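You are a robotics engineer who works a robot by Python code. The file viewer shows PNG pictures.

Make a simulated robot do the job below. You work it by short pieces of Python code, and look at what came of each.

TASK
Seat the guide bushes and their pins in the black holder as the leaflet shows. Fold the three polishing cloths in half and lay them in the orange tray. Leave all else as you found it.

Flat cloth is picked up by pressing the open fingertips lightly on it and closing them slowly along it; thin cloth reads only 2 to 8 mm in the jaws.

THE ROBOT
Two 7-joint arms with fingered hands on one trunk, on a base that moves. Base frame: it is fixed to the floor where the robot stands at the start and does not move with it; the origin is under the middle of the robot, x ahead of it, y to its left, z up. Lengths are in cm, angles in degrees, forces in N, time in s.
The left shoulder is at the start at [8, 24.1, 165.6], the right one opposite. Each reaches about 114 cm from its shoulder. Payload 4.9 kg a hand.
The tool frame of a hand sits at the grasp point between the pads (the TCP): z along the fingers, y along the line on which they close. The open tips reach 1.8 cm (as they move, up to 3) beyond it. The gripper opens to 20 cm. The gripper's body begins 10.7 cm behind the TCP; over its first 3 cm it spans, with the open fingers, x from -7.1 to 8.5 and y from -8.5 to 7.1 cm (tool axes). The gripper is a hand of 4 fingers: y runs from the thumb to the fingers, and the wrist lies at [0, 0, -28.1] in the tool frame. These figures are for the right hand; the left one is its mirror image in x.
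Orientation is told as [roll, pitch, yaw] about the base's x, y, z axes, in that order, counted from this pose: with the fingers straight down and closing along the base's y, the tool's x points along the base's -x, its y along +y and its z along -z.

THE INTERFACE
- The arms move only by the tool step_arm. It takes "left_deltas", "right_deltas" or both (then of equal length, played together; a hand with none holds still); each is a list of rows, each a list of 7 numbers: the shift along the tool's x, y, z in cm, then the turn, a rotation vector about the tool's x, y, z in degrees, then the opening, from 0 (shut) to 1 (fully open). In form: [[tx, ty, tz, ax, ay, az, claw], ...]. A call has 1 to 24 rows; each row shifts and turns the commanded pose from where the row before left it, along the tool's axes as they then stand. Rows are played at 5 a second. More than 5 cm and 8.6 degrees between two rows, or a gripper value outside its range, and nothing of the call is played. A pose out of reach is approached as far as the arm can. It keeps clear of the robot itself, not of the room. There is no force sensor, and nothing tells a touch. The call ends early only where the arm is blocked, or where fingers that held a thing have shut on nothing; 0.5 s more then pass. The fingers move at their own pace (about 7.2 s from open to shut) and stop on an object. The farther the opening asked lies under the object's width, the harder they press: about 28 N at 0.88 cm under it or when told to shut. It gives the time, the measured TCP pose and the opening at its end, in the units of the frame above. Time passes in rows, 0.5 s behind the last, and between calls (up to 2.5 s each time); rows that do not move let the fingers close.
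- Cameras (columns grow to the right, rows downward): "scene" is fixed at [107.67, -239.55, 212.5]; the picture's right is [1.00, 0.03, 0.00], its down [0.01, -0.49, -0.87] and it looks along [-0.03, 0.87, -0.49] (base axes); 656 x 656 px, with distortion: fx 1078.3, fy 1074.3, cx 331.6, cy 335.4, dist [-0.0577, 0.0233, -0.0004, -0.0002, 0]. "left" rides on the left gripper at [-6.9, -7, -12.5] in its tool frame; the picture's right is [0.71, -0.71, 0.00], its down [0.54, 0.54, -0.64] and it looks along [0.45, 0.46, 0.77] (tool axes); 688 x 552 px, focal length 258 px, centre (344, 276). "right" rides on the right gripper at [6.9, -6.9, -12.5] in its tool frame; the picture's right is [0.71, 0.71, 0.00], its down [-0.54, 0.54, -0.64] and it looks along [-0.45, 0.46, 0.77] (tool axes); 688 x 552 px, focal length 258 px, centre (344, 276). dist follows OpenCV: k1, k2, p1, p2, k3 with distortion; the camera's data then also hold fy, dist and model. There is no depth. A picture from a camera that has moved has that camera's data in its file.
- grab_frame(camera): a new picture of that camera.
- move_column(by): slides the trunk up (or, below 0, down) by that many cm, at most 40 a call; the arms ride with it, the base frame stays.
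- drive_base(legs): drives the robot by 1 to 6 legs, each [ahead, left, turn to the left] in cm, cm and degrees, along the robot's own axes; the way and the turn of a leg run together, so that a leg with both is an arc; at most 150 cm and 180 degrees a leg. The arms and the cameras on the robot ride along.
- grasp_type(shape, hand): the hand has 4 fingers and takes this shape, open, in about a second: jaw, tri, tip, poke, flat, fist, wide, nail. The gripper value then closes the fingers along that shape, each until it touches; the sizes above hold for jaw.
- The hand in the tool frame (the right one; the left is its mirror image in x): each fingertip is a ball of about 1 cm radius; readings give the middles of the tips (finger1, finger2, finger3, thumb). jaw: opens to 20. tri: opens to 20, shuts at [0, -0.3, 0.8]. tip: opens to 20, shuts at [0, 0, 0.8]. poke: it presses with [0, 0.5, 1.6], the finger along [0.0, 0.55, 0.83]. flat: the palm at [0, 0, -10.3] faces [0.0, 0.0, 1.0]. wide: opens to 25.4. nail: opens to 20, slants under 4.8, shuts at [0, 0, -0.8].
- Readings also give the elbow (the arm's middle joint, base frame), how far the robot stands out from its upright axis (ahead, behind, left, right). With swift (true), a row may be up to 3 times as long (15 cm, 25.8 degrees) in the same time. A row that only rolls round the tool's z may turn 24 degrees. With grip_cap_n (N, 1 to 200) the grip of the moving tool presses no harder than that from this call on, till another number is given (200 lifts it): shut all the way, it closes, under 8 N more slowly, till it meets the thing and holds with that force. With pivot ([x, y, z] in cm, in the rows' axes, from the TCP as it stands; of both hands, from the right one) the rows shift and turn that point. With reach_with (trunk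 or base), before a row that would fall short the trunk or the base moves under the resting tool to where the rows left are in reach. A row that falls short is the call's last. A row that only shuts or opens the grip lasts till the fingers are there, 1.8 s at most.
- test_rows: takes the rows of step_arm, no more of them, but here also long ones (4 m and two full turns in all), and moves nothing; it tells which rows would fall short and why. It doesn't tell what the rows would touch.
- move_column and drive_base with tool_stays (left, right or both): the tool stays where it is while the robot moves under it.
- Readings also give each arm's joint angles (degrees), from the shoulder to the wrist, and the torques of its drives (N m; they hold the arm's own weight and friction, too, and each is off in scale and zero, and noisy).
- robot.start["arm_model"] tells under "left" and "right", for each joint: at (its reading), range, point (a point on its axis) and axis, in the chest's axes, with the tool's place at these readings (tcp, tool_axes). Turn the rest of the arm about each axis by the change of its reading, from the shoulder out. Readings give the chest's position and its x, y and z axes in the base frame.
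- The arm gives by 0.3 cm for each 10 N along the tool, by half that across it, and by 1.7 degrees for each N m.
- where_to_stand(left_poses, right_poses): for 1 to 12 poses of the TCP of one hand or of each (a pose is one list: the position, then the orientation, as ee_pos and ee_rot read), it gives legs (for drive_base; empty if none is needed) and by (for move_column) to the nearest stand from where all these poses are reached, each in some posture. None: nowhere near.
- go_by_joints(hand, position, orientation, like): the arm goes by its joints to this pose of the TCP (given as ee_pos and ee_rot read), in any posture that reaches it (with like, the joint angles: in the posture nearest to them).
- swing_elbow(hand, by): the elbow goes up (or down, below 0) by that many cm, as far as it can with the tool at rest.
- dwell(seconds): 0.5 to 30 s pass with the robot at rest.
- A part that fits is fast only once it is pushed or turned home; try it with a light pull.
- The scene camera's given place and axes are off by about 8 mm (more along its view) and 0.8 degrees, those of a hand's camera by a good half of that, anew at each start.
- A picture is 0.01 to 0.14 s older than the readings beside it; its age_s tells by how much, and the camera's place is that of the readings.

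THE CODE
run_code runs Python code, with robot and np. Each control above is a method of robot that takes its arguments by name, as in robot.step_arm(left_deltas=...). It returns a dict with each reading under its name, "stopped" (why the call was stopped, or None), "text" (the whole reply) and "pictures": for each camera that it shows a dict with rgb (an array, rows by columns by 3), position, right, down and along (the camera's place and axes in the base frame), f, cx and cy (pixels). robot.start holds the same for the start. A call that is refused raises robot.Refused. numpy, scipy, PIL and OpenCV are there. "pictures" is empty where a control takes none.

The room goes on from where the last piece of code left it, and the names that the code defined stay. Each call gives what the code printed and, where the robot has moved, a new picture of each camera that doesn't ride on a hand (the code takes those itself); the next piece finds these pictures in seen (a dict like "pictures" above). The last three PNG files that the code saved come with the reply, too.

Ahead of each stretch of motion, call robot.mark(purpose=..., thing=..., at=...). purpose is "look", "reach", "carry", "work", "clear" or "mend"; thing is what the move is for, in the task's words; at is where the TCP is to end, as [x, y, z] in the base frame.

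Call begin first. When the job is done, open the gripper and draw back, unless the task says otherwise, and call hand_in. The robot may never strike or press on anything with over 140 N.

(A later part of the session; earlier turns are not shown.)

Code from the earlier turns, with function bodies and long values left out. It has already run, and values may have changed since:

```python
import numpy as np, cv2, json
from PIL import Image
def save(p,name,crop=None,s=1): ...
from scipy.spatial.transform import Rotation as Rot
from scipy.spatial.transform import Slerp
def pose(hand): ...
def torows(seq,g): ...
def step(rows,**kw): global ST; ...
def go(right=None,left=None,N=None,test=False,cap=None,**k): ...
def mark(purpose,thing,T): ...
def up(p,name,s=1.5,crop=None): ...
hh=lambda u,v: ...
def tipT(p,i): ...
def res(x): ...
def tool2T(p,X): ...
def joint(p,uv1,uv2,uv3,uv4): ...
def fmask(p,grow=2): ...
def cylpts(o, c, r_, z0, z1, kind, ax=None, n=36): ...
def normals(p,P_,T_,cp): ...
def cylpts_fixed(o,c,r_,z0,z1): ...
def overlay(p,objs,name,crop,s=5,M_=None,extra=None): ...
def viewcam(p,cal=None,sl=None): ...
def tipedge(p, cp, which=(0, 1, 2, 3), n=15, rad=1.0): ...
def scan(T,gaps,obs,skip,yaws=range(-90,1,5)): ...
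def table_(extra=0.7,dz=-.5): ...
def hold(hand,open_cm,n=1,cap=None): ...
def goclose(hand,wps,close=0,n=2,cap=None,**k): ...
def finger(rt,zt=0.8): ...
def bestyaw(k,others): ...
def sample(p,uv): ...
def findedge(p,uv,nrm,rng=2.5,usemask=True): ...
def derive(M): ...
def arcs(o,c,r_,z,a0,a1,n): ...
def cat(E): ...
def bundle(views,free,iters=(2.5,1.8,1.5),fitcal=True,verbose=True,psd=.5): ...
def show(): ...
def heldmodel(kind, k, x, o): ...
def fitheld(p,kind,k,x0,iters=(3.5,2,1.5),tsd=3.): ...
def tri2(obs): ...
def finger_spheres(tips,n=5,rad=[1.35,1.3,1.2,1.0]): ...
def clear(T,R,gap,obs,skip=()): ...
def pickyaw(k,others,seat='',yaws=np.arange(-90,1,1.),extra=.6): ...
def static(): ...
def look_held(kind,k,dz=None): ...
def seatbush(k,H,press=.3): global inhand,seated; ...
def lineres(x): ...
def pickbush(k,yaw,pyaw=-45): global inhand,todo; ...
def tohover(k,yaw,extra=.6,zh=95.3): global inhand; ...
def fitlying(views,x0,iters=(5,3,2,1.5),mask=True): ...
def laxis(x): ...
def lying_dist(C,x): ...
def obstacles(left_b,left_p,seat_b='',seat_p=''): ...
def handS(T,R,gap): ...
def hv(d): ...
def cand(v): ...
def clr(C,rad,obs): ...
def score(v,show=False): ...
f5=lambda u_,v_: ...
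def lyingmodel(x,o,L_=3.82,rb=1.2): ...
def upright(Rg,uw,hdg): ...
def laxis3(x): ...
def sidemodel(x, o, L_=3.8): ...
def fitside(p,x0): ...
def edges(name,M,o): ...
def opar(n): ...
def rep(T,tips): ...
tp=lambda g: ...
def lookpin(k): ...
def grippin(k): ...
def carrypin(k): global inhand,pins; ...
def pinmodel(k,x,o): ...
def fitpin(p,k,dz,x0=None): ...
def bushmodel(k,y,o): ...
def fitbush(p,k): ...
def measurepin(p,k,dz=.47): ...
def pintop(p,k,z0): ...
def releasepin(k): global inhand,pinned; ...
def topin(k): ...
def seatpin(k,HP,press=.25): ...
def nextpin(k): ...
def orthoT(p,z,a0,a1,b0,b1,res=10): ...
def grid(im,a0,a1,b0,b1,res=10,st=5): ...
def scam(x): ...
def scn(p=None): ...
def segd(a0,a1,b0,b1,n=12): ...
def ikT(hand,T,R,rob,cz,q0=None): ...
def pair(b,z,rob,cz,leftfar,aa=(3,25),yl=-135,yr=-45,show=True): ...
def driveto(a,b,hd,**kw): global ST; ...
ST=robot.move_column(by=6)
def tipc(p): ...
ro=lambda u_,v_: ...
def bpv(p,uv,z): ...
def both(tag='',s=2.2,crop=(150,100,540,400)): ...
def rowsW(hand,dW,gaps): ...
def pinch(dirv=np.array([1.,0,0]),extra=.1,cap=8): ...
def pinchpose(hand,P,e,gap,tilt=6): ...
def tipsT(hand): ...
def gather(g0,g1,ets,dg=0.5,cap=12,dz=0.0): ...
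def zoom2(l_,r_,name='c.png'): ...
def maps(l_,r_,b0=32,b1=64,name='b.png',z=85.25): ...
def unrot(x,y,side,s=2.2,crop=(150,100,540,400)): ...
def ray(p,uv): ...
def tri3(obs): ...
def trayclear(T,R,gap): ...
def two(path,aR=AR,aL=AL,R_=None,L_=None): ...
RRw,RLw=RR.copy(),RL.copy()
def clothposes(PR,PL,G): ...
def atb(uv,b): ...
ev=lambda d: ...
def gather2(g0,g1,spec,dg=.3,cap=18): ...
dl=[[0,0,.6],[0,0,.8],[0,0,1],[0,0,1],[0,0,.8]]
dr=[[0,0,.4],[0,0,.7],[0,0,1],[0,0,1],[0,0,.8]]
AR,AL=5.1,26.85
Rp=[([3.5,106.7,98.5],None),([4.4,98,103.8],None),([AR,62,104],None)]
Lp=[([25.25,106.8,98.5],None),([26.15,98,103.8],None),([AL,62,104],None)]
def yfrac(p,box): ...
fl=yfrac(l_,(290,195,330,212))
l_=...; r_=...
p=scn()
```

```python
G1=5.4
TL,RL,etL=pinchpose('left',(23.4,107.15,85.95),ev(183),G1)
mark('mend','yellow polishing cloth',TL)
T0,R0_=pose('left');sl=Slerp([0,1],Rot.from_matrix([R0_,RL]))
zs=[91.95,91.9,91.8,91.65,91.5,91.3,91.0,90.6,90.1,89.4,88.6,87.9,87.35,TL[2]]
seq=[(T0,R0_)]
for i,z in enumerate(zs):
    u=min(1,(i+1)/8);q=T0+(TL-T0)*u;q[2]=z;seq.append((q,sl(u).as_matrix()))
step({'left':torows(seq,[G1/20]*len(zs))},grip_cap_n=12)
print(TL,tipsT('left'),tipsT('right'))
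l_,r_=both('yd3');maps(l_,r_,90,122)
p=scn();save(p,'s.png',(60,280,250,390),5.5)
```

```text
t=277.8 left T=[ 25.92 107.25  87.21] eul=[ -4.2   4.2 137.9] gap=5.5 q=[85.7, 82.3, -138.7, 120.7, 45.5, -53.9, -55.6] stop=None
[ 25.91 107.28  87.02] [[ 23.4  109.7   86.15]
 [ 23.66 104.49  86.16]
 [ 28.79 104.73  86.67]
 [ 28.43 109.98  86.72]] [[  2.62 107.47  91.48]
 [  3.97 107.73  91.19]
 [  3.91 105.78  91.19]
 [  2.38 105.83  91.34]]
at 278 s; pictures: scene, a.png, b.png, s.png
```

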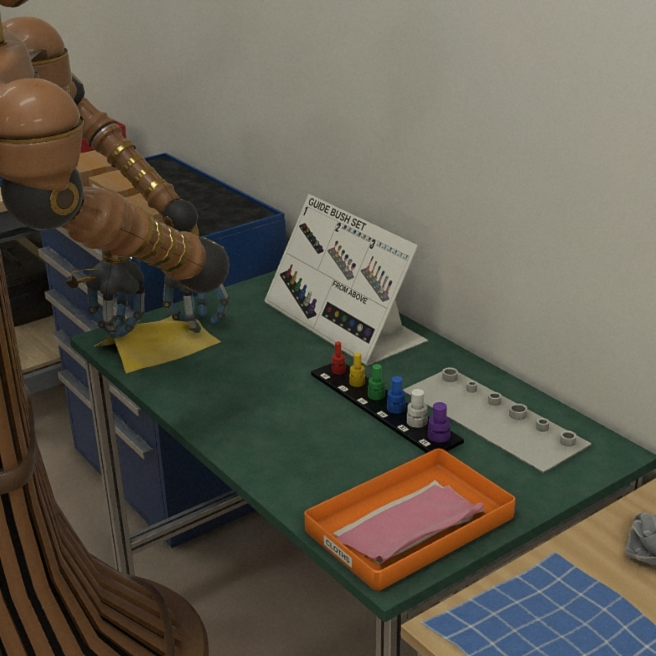

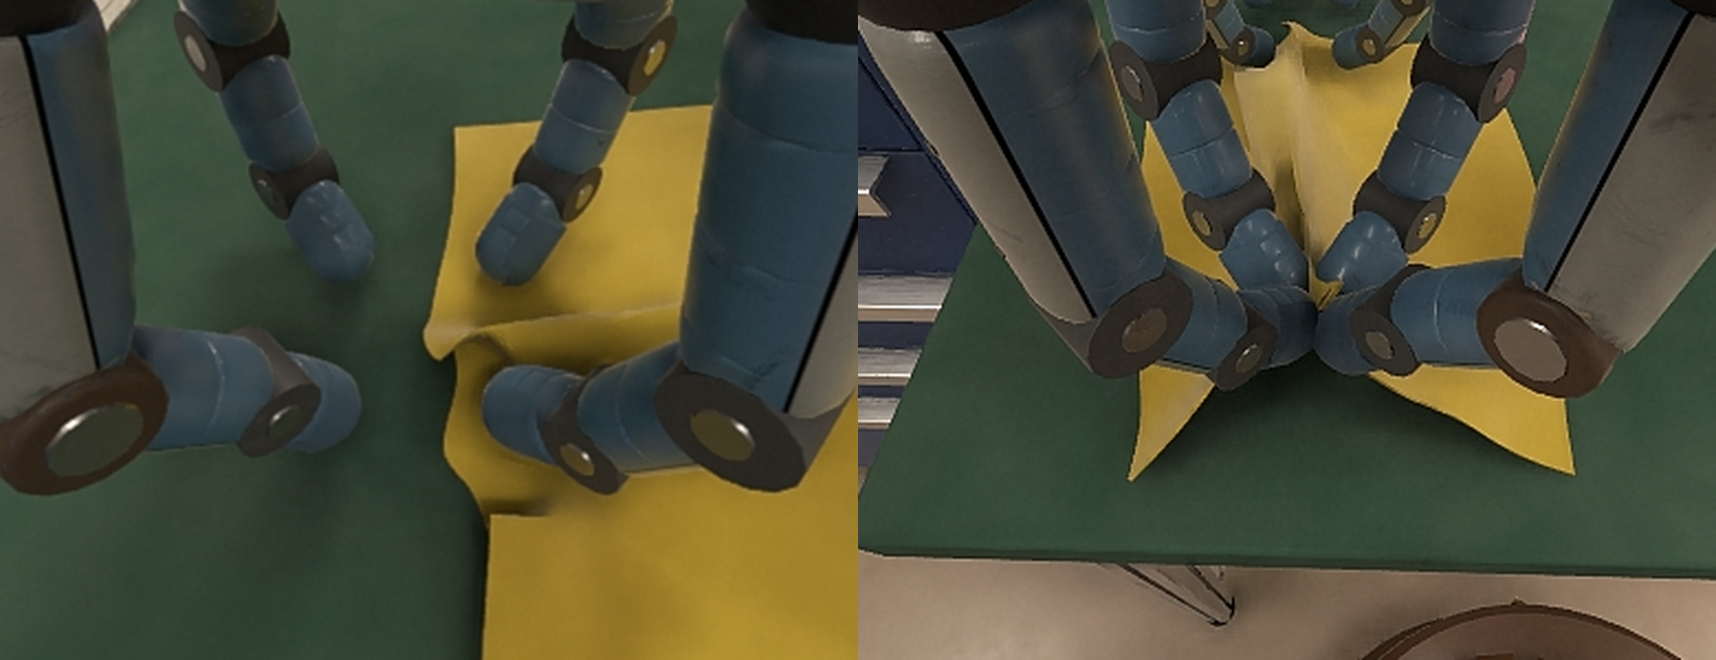

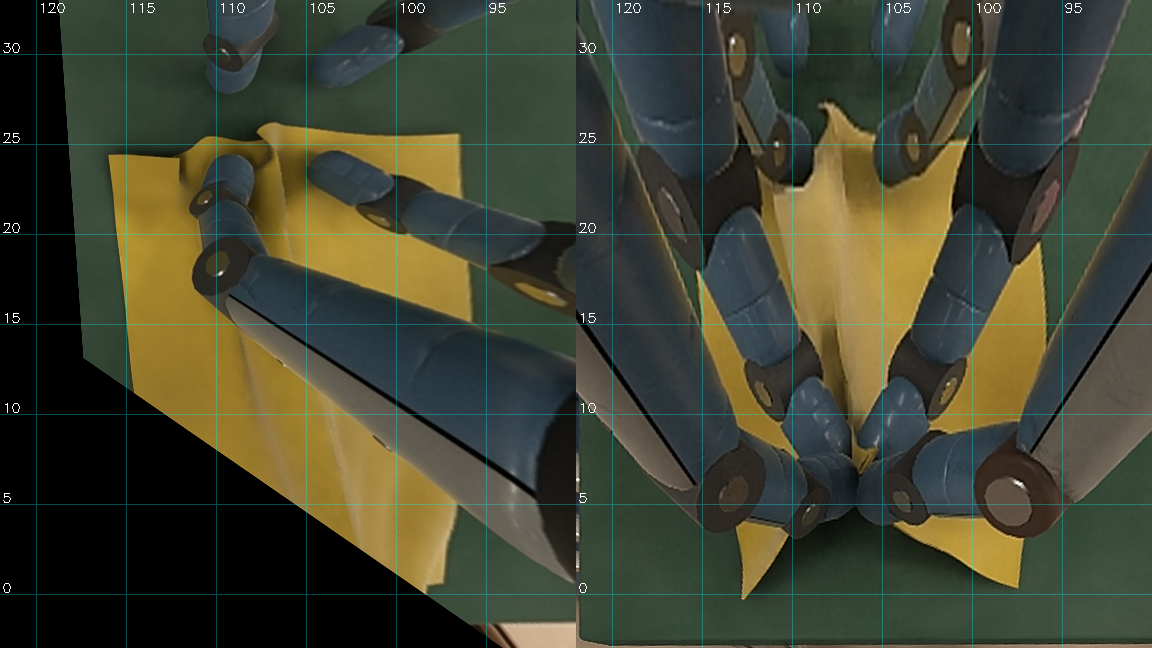

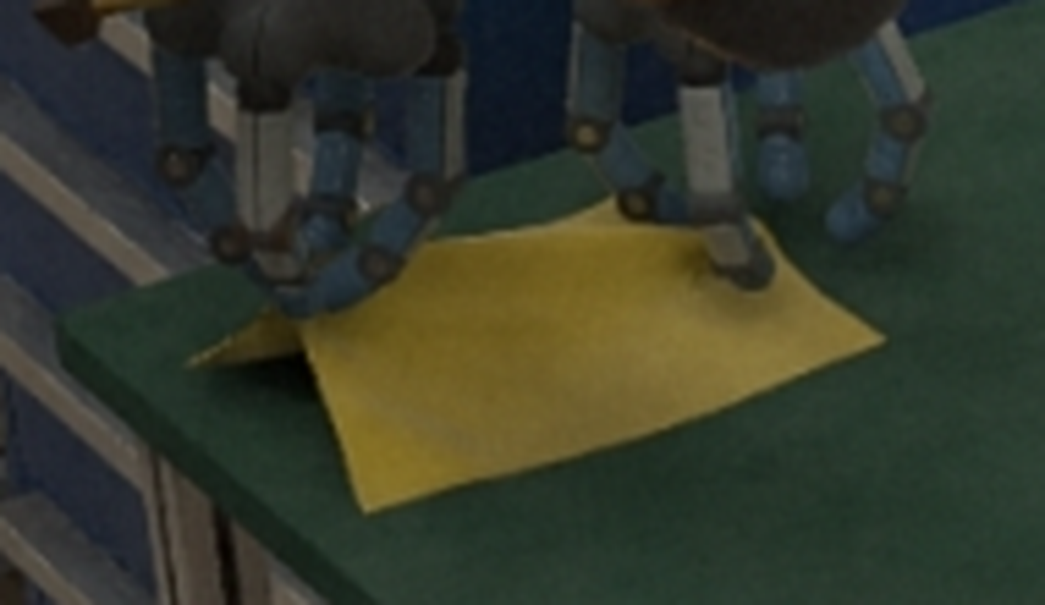

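```python
mark('mend','yellow polishing cloth',[24.6,107.2,86.5])
n=12;gs=np.linspace(5.4,1.8,n+1);R=pose('left')[1];dz=[-.2,-.12,-.05]+[0]*9
step({'left':[[float(x) for x in etL*(gs[i]-gs[i+1])/2*.7071+R.T@[0,0,dz[i]]]+[0,0,0,float(gs[i+1]/20)] for i in range(n)]},grip_cap_n=12)
print(tipsT('left'),ST['left_fingertips'])
l_,r_=both('yg7');maps(l_,r_,90,122)
ims=[np.array(Image.fromarray(l_['rgb']).crop((290,210,400,310)).resize((880,800),Image.LANCZOS).rotate(180)),np.array(Image.fromarray(r_['rgb']).crop((300,340,410,440)).resize((880,800),Image.LANCZOS).rotate(180))];save(np.hstack(ims),'c.png')
```

```text
t=283.1 left T=[ 24.76 107.2   86.51] eul=[ -4.3   4.3 137.9] gap=2.38 q=[86.6, 81.3, -139.9, 121.3, 43.1, -54.3, -54.5] stop=None
[[ 23.99 108.16  86.1 ]
 [ 24.16 106.17  86.19]
 [ 25.61 106.37  86.29]
 [ 25.75 108.25  86.22]] [[-1.24, -0.17, 0.33], [0.22, 1.19, 0.25], [1.17, 0.07, 0.3], [0.01, -1.42, 0.4]]
at 283 s; pictures: scene, a.png, b.png, c.png
```

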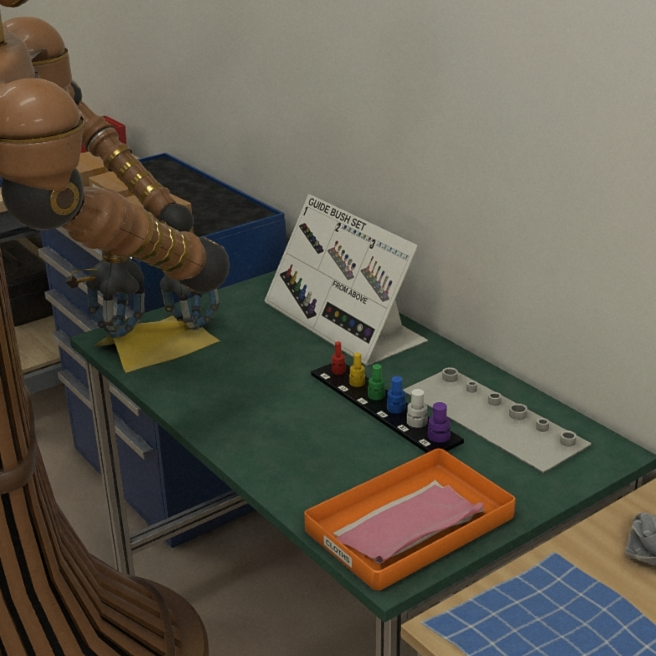

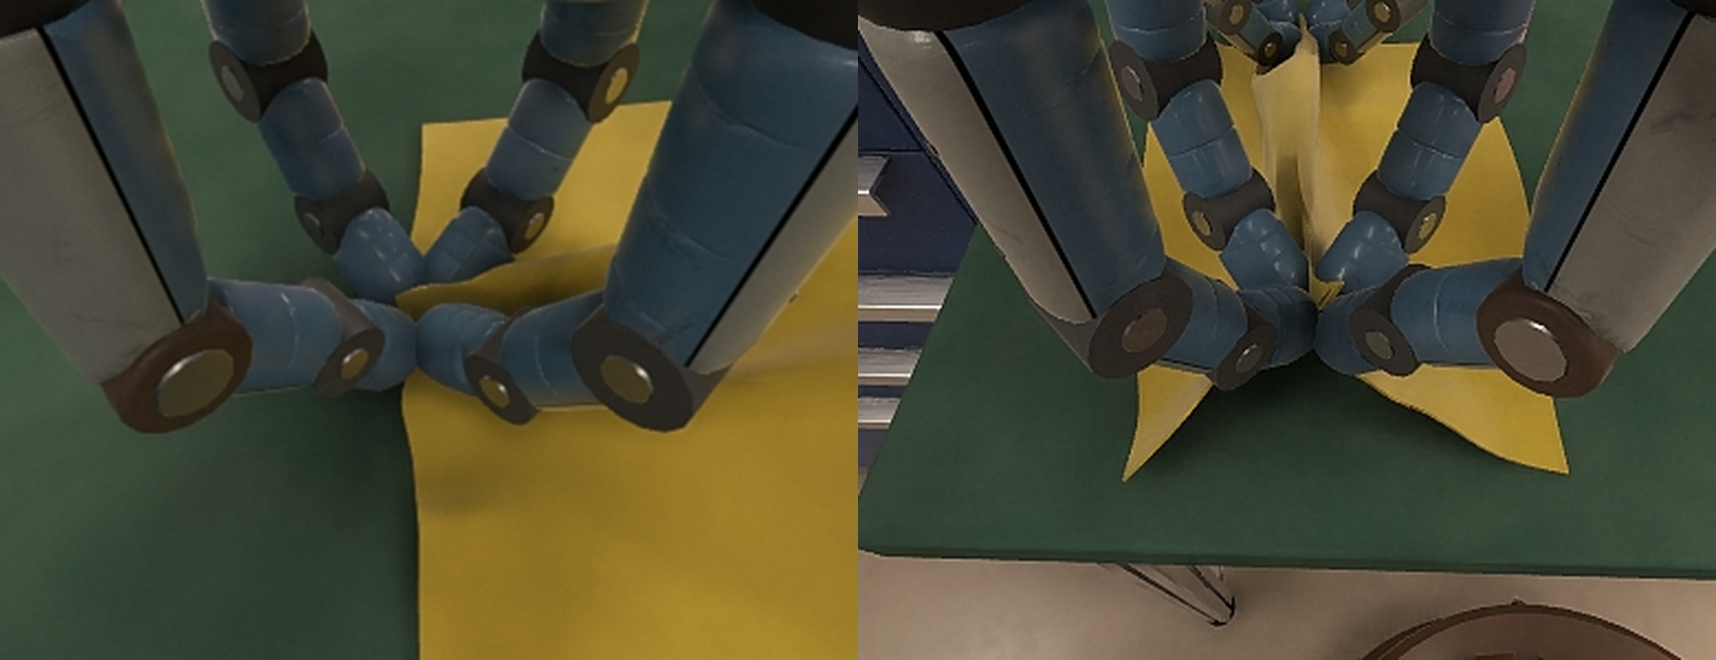

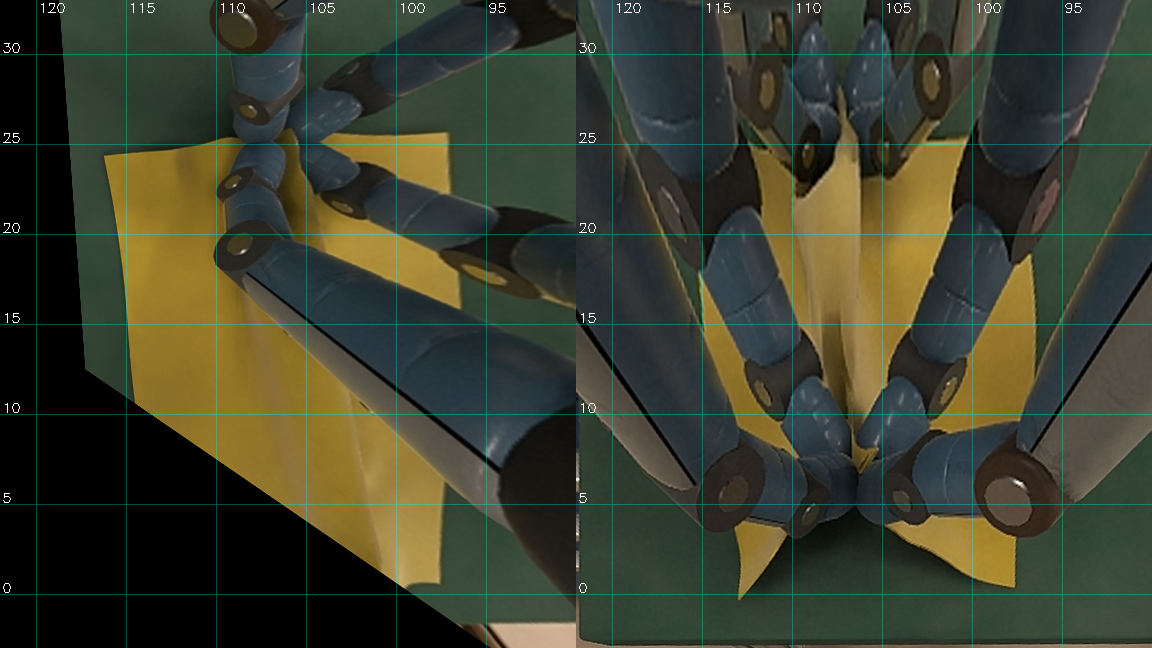

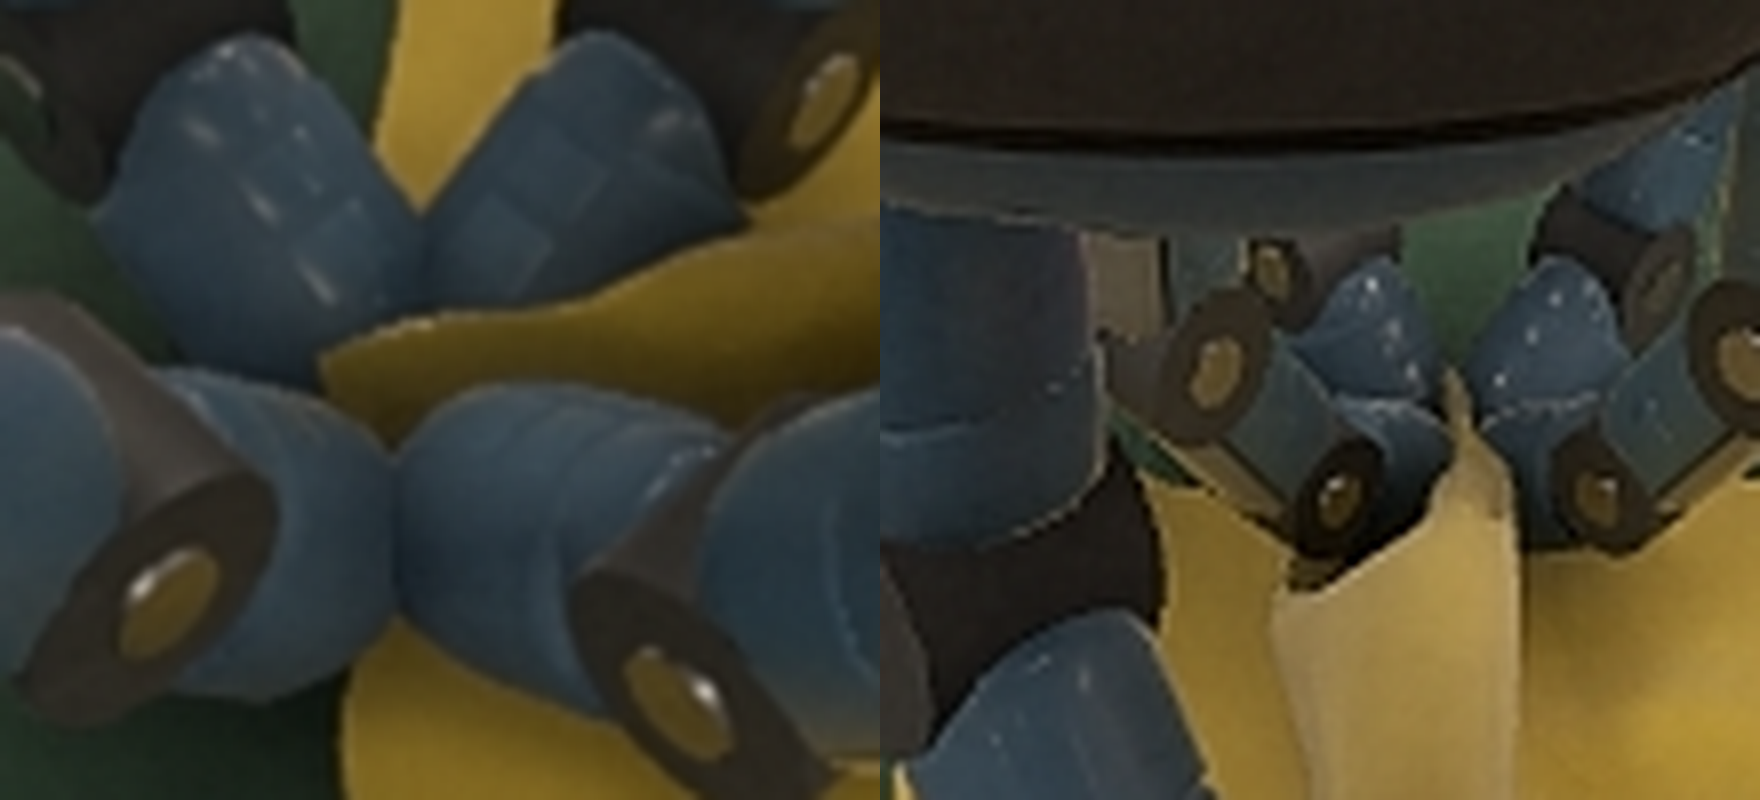

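```python
RR=pose('right')[1].copy();RL=pose('left')[1].copy()
AR,AL=5.0,26.9
mark('work','yellow polishing cloth',[25.1,106.8,91.8])
step({'left':[[0,0,0,0,0,0,0]]},grip_cap_n=14)
step({'left':rowsW('left',[[0,0,.7],[0,-.05,1],[.1,-.1,1.3],[.1,-.1,1.4],[.1,-.1,1.0]],[0]*5)})
print(tipsT('left'),tipsT('right'))
l_,r_=both('ylift2')
ft=yfrac(l_,(315,260,345,266));print('tuft',ft)
p=scn();save(p,'s.png',(60,280,250,390),5.5)
```

```text
t=283.8 left T=[ 24.79 107.2   86.54] eul=[ -4.4   4.2 137.9] gap=2.21 q=[86.5, 81.3, -139.8, 121.4, 43.1, -54.5, -54.4] stop=None
t=285.3 left T=[ 25.12 106.81  91.92] eul=[ -4.4   4.3 137.9] gap=1.98 q=[86.7, 86.6, -136.4, 127.0, 47.4, -56.2, -53.8] stop=None
[[ 24.48 107.8   91.45]
 [ 24.53 105.82  91.4 ]
 [ 25.97 105.98  91.7 ]
 [ 26.13 107.85  91.52]] [[  2.63 107.47  91.48]
 [  3.98 107.74  91.19]
 [  3.93 105.78  91.19]
 [  2.39 105.83  91.34]]
tuft 0.7666666666666667
at 285 s; pictures: scene, a.png, s.png
```

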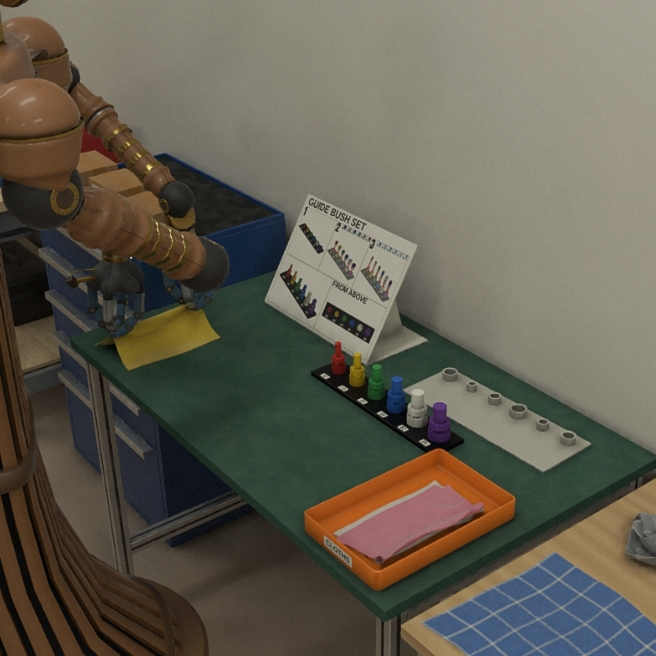

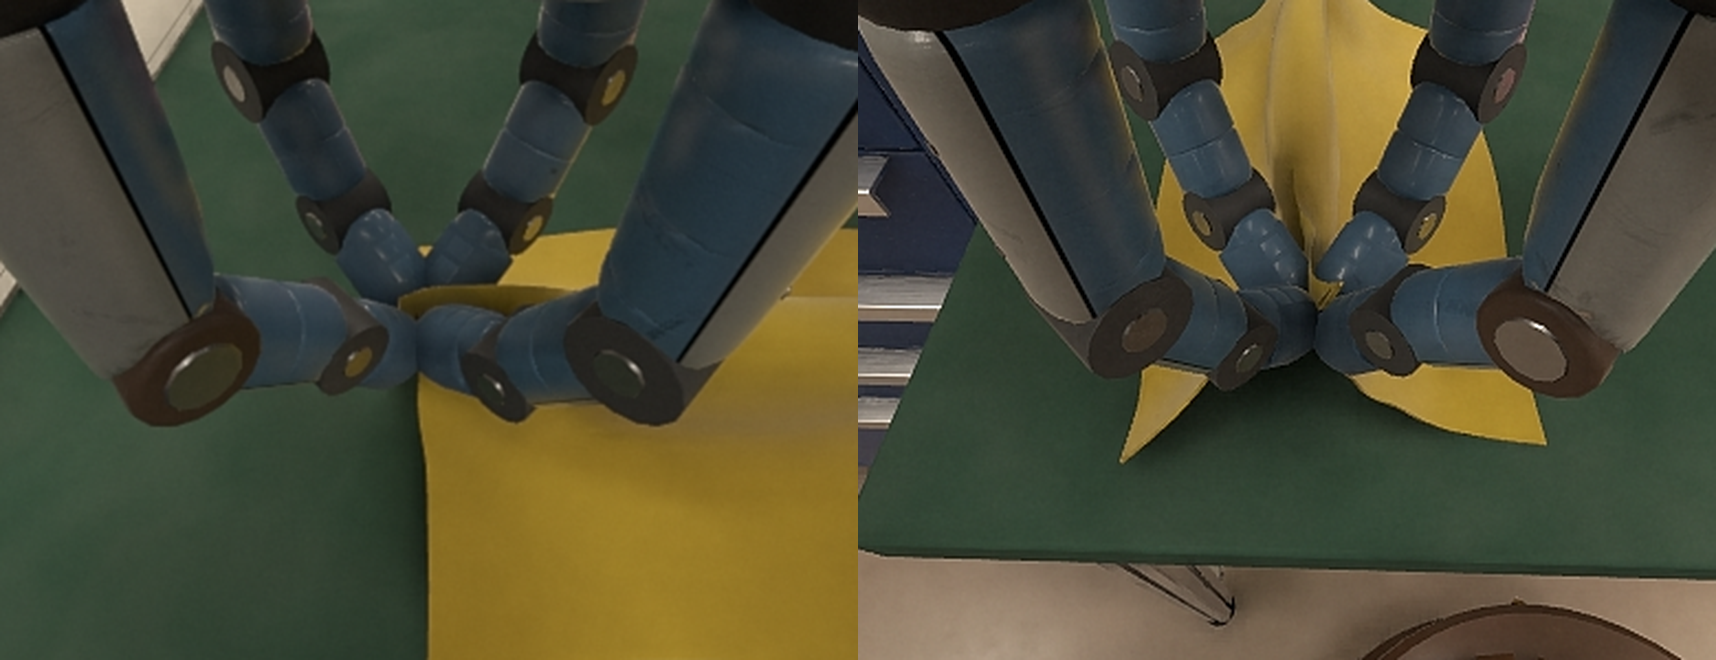

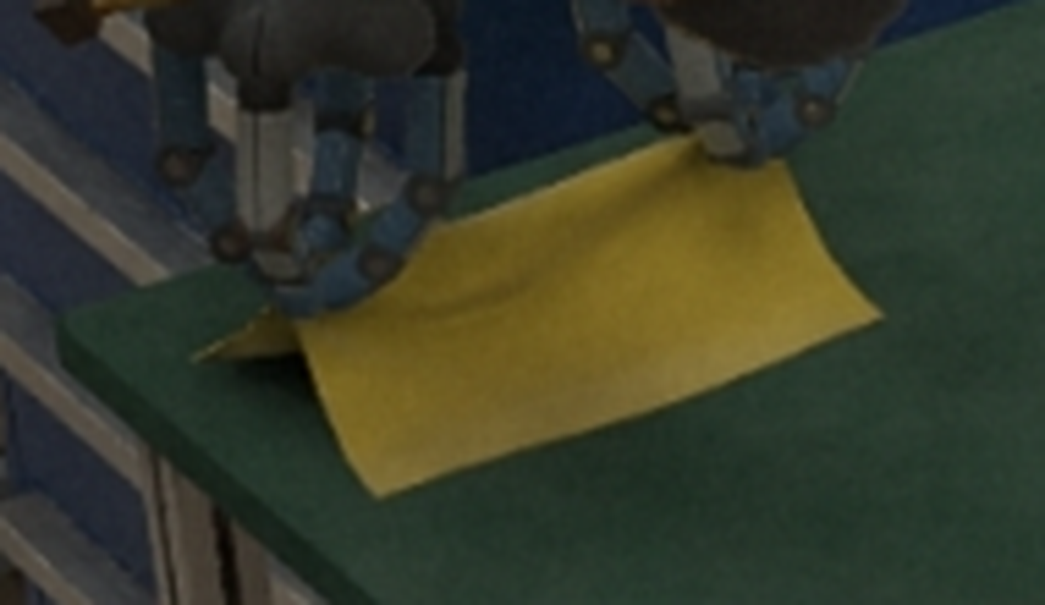

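```python
mark('carry','yellow polishing cloth',[AR,10.8,89.2])
Rp=[([3.4,106.7,98.5],None),([4.1,98,103.8],None),([AR,62,104],None)]
Lp=[([25.25,106.75,98.5],None),([26.0,98,103.8],None),([AL,62,104],None)]
go(right=Rp,left=Lp,v=3.0,blend=3)
print(tipsT('left'),tipsT('right'))
l_,r_=both('ycarry')
ft=yfrac(l_,(315,260,345,266));print('tuft',ft)
if ft>.4 and not ST['stopped']:
    driveto(-28.6,52.5,-21.6)
    print(tipsT('left'),tipsT('right'))
    l_,r_=both('ycarry2')
p=scn();save(p,'s.png',(200,330,540,610),3)
```

```text
t=289.7 left T=[ 26.78  61.95 104.03] eul=[ -4.4   4.3 137.9] gap=1.98 q=[30.9, 79.7, -106.5, 114.1, 67.6, -81.8, -23.1] stop=None
t=289.7 right T=[  4.91  61.94 104.01] eul=[ -3.9   4.5 -43.7] gap=1.73 q=[34.6, 66.8, -107.4, 133.0, 67.2, -94.7, 33.4] stop=None
[[ 26.13  62.94 103.56]
 [ 26.18  60.96 103.51]
 [ 27.63  61.12 103.81]
 [ 27.78  62.99 103.63]] [[  4.13  62.72 103.62]
 [  5.54  62.9  103.41]
 [  5.49  60.95 103.4 ]
 [  3.95  60.99 103.54]]
tuft 0.7055555555555556
base [-28.74  52.39] -21.6
t=292.6 left T=[ 26.18  35.17 104.  ] eul=[ -4.4   4.2 137.8] gap=1.98 q=[30.9, 79.7, -106.6, 114.1, 67.6, -81.8, -23.1] stop=None
t=292.6 right T=[  4.34  35.2  103.99] eul=[ -3.9   4.5 -43.9] gap=1.73 q=[34.6, 66.8, -107.4, 133.0, 67.2, -94.7, 33.4] stop=None
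[[ 25.53  36.16 103.53]
 [ 25.58  34.19 103.48]
 [ 27.02  34.34 103.78]
 [ 27.18  36.21 103.6 ]] [[  3.57  35.98 103.6 ]
 [  4.97  36.16 103.39]
 [  4.91  34.21 103.38]
 [  3.38  34.26 103.52]]
at 293 s; pictures: scene, a.png, s.png
```

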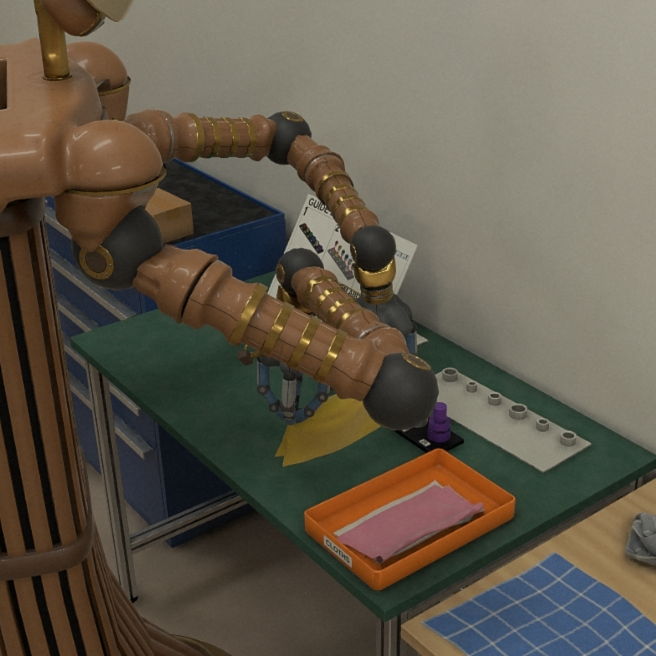

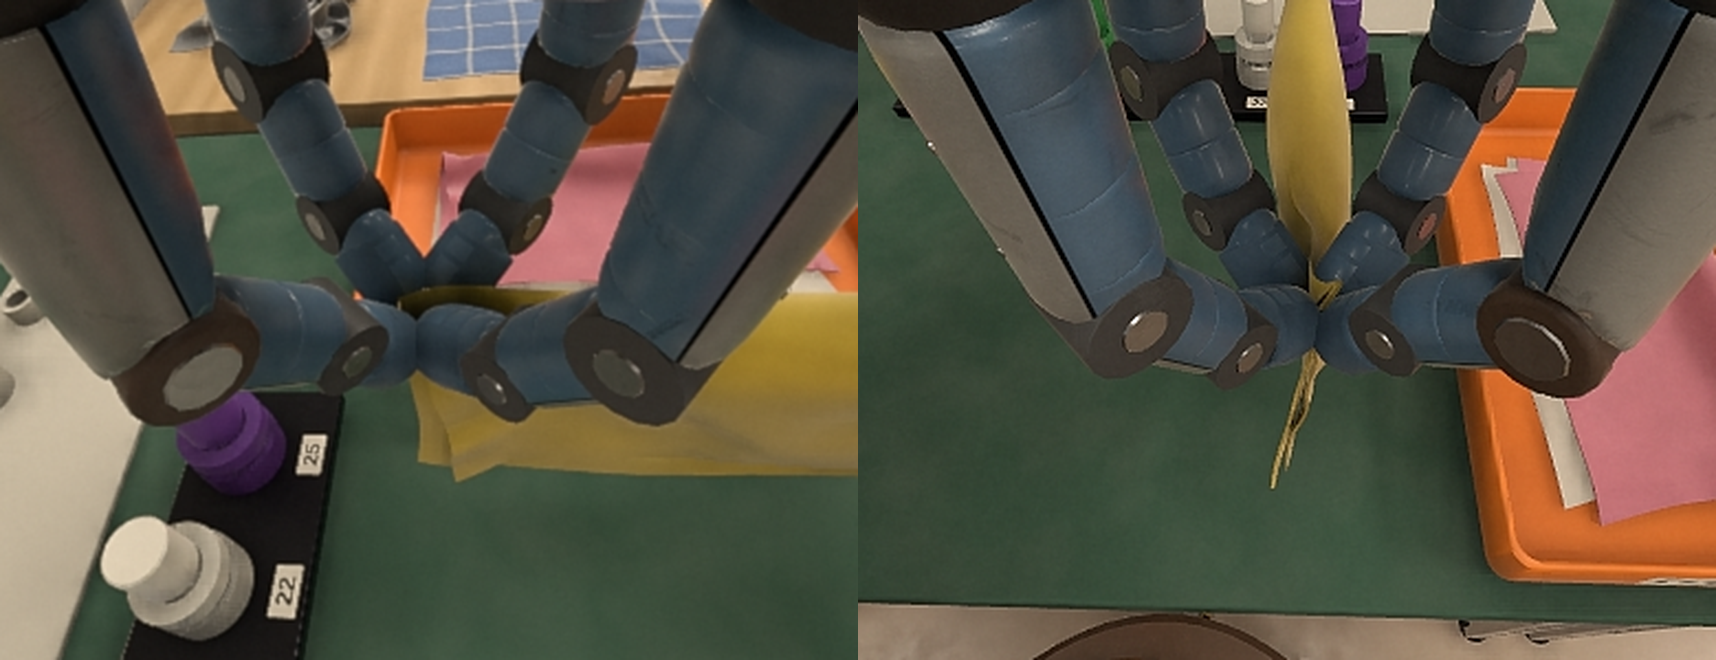

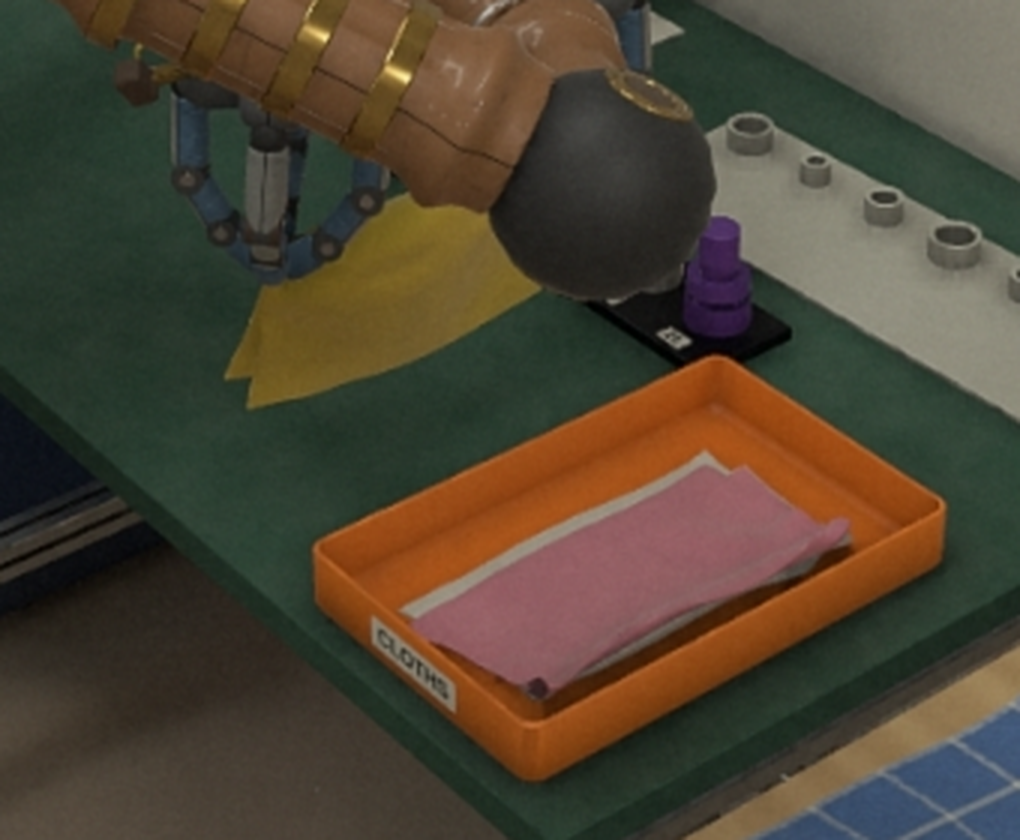

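```python
print('near +b layer',tri3([(p,(200+224/3,330+379/3)),(r_,unrot(1272,489,'right'))]))
print('near -b layer',tri3([(p,(200+249/3,330+409/3)),(r_,unrot(1287,470,'right'))]))
print('white near corner',bpv(r_,unrot(1567,507,'right'),85.9),'pink near corner',bpv(r_,unrot(1602,525,'right'),86.1))
print('pink far crease',tri3([(p,(200+848/3,330+522/3)),(l_,unrot(442,152,'left'))]))
```

```text
near +b layer (array([ 0.97, 36.49, 95.32]), [0.16, 0.16])
near -b layer (array([ 2.4 , 35.99, 92.67]), [0.17, 0.17])
white near corner [ 2.92 21.25 85.9 ] pink near corner [ 2.04 19.76 86.1 ]
pink far crease (array([28.19,  8.55, 88.06]), [0.12, 0.12])
at 293 s; pictures: none, as the robot has not moved
```

```python
AR,AL=5.4,27.25
RR,RL=RRw.copy(),RLw.copy()
mark('carry','yellow polishing cloth',[AR,11.6,88.9])
go(**two([(24.3,103.6),(23.3,98.2),(20.4,96.5),(18.6,94.8)],AR,AL),v=2.4,blend=2)
l_,r_=both('ylay1')
p=scn();save(p,'s.png',(270,380,540,610),3.5);maps(l_,r_,0,30,z=86.3)
```

```text
t=296.2 left T=[27.28 18.76 94.85] eul=[ -4.1   4.6 135. ] gap=1.98 q=[9.0, 72.3, -104.7, 84.2, 66.7, -75.1, -31.6] stop=None
t=296.2 right T=[ 5.41 18.64 94.86] eul=[ -4.3   4.  -44.8] gap=1.73 q=[55.1, 70.1, -119.3, 124.5, 61.1, -82.7, 10.3] stop=None
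at 296 s; pictures: scene, a.png, s.png, b.png
```

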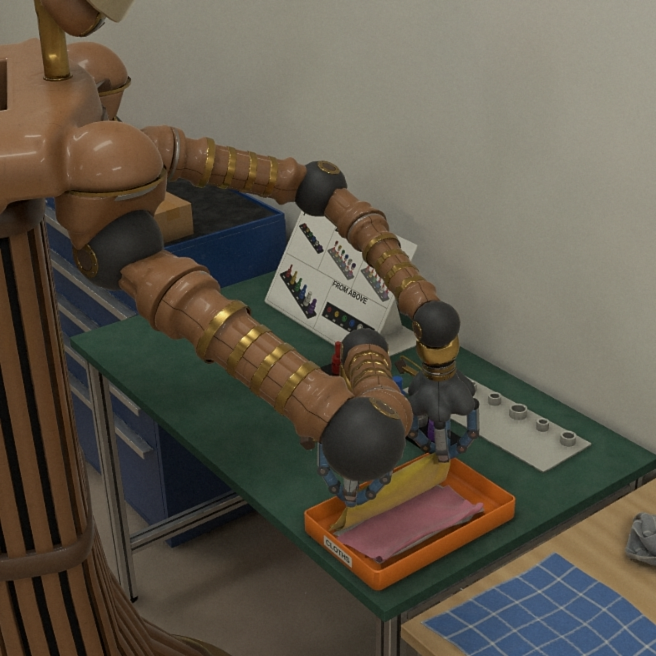

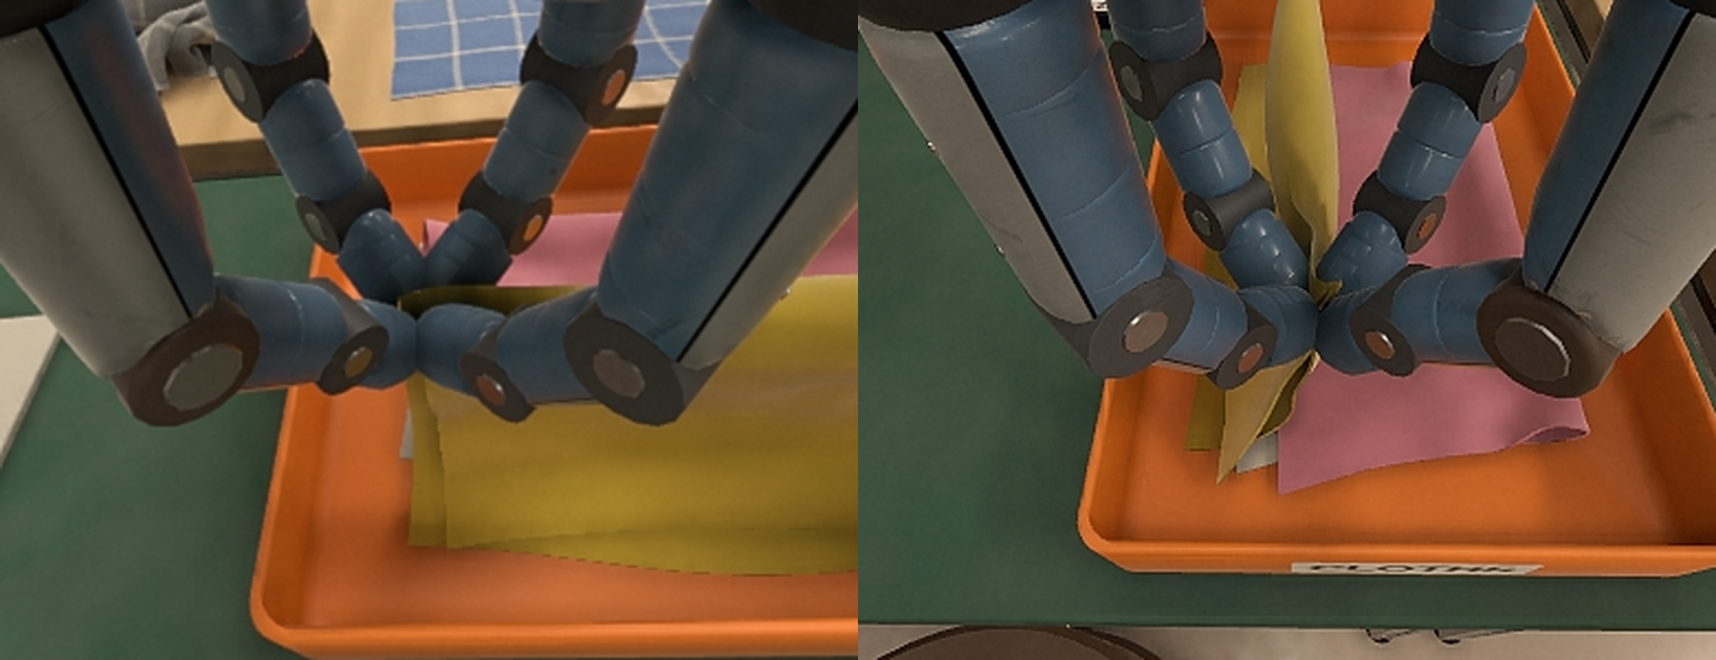

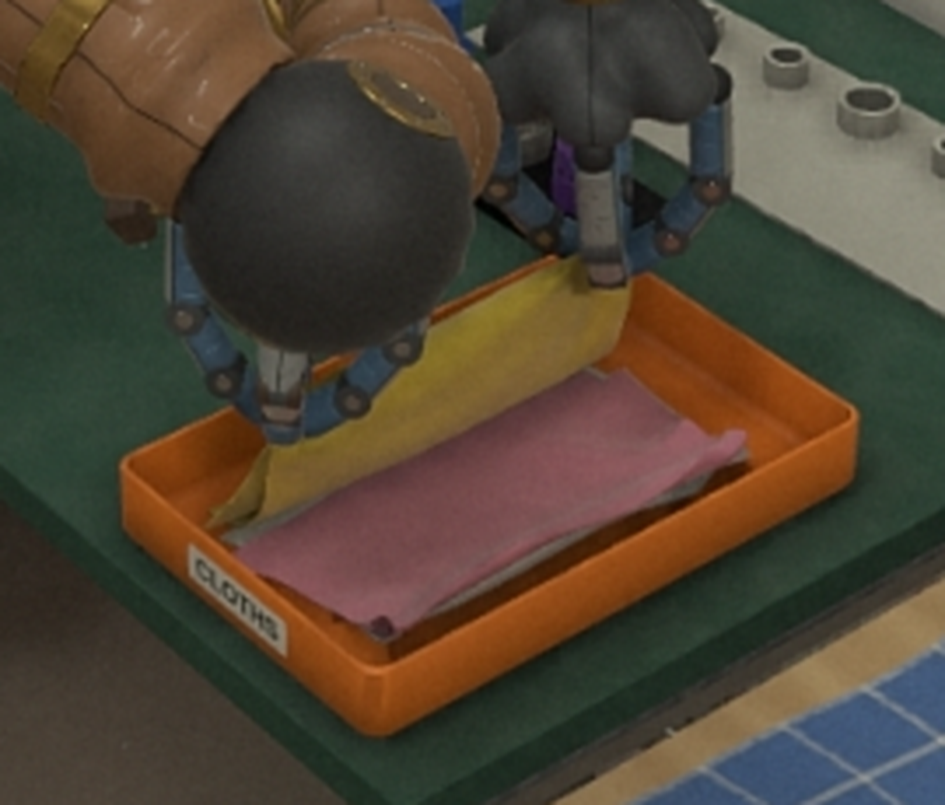

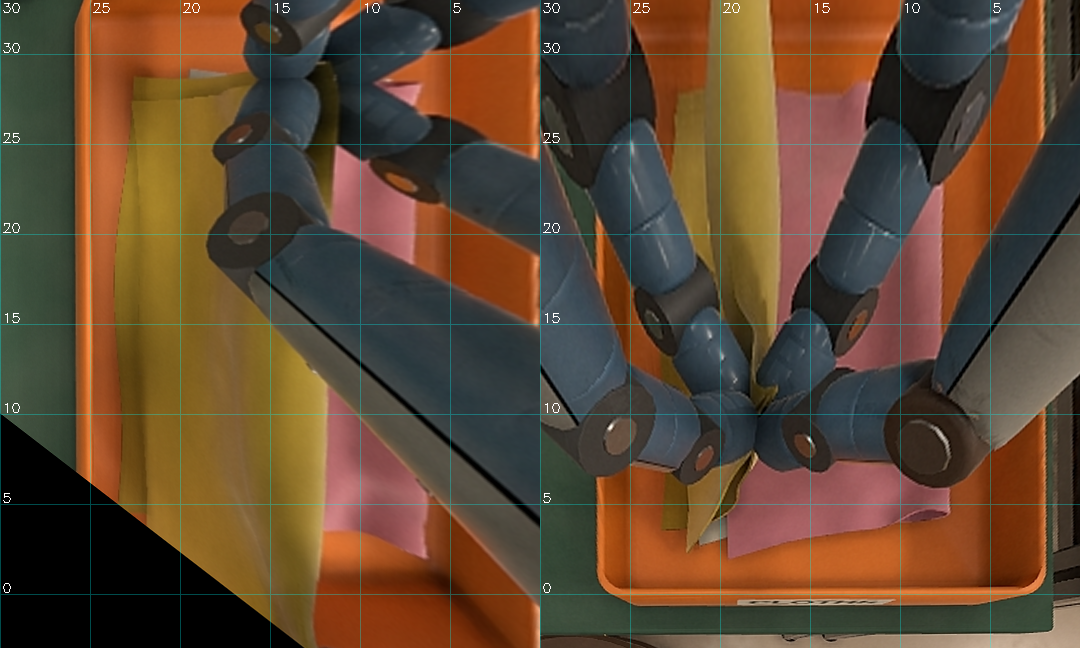

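```python
mark('carry','yellow polishing cloth',[AR,11.8,88.6])
Pth=two([(15.2,91.9),(12.8,89.5),(11.8,88.6)],AR,AL);Pth['left'][-1]=([AL,11.8,88.5],RL)
go(**Pth,v=1.8,blend=1)
print(tipsT('left'),tipsT('right'))
l_,r_=both('ylay2')
p=scn();save(p,'s.png',(270,380,540,610),3.5);maps(l_,r_,0,30,z=86.5)
```

```text
t=298.2 left T=[27.24 11.86 88.45] eul=[ -4.5   4.  135. ] gap=1.98 q=[-3.8, 67.5, -102.5, 63.2, 67.9, -70.2, -38.5] stop=None
t=298.2 right T=[ 5.34 11.79 88.55] eul=[ -4.2   4.3 -45.3] gap=1.73 q=[60.2, 69.4, -124.1, 115.6, 59.1, -75.5, 0.0] stop=None
[[26.65 12.88 87.98]
 [26.6  10.9  87.92]
 [28.05 10.98 88.23]
 [28.3  12.85 88.05]] [[ 4.59 12.58 88.16]
 [ 6.   12.73 87.94]
 [ 5.89 10.78 87.95]
 [ 4.36 10.87 88.09]]
at 298 s; pictures: scene, a.png, s.png, b.png
```

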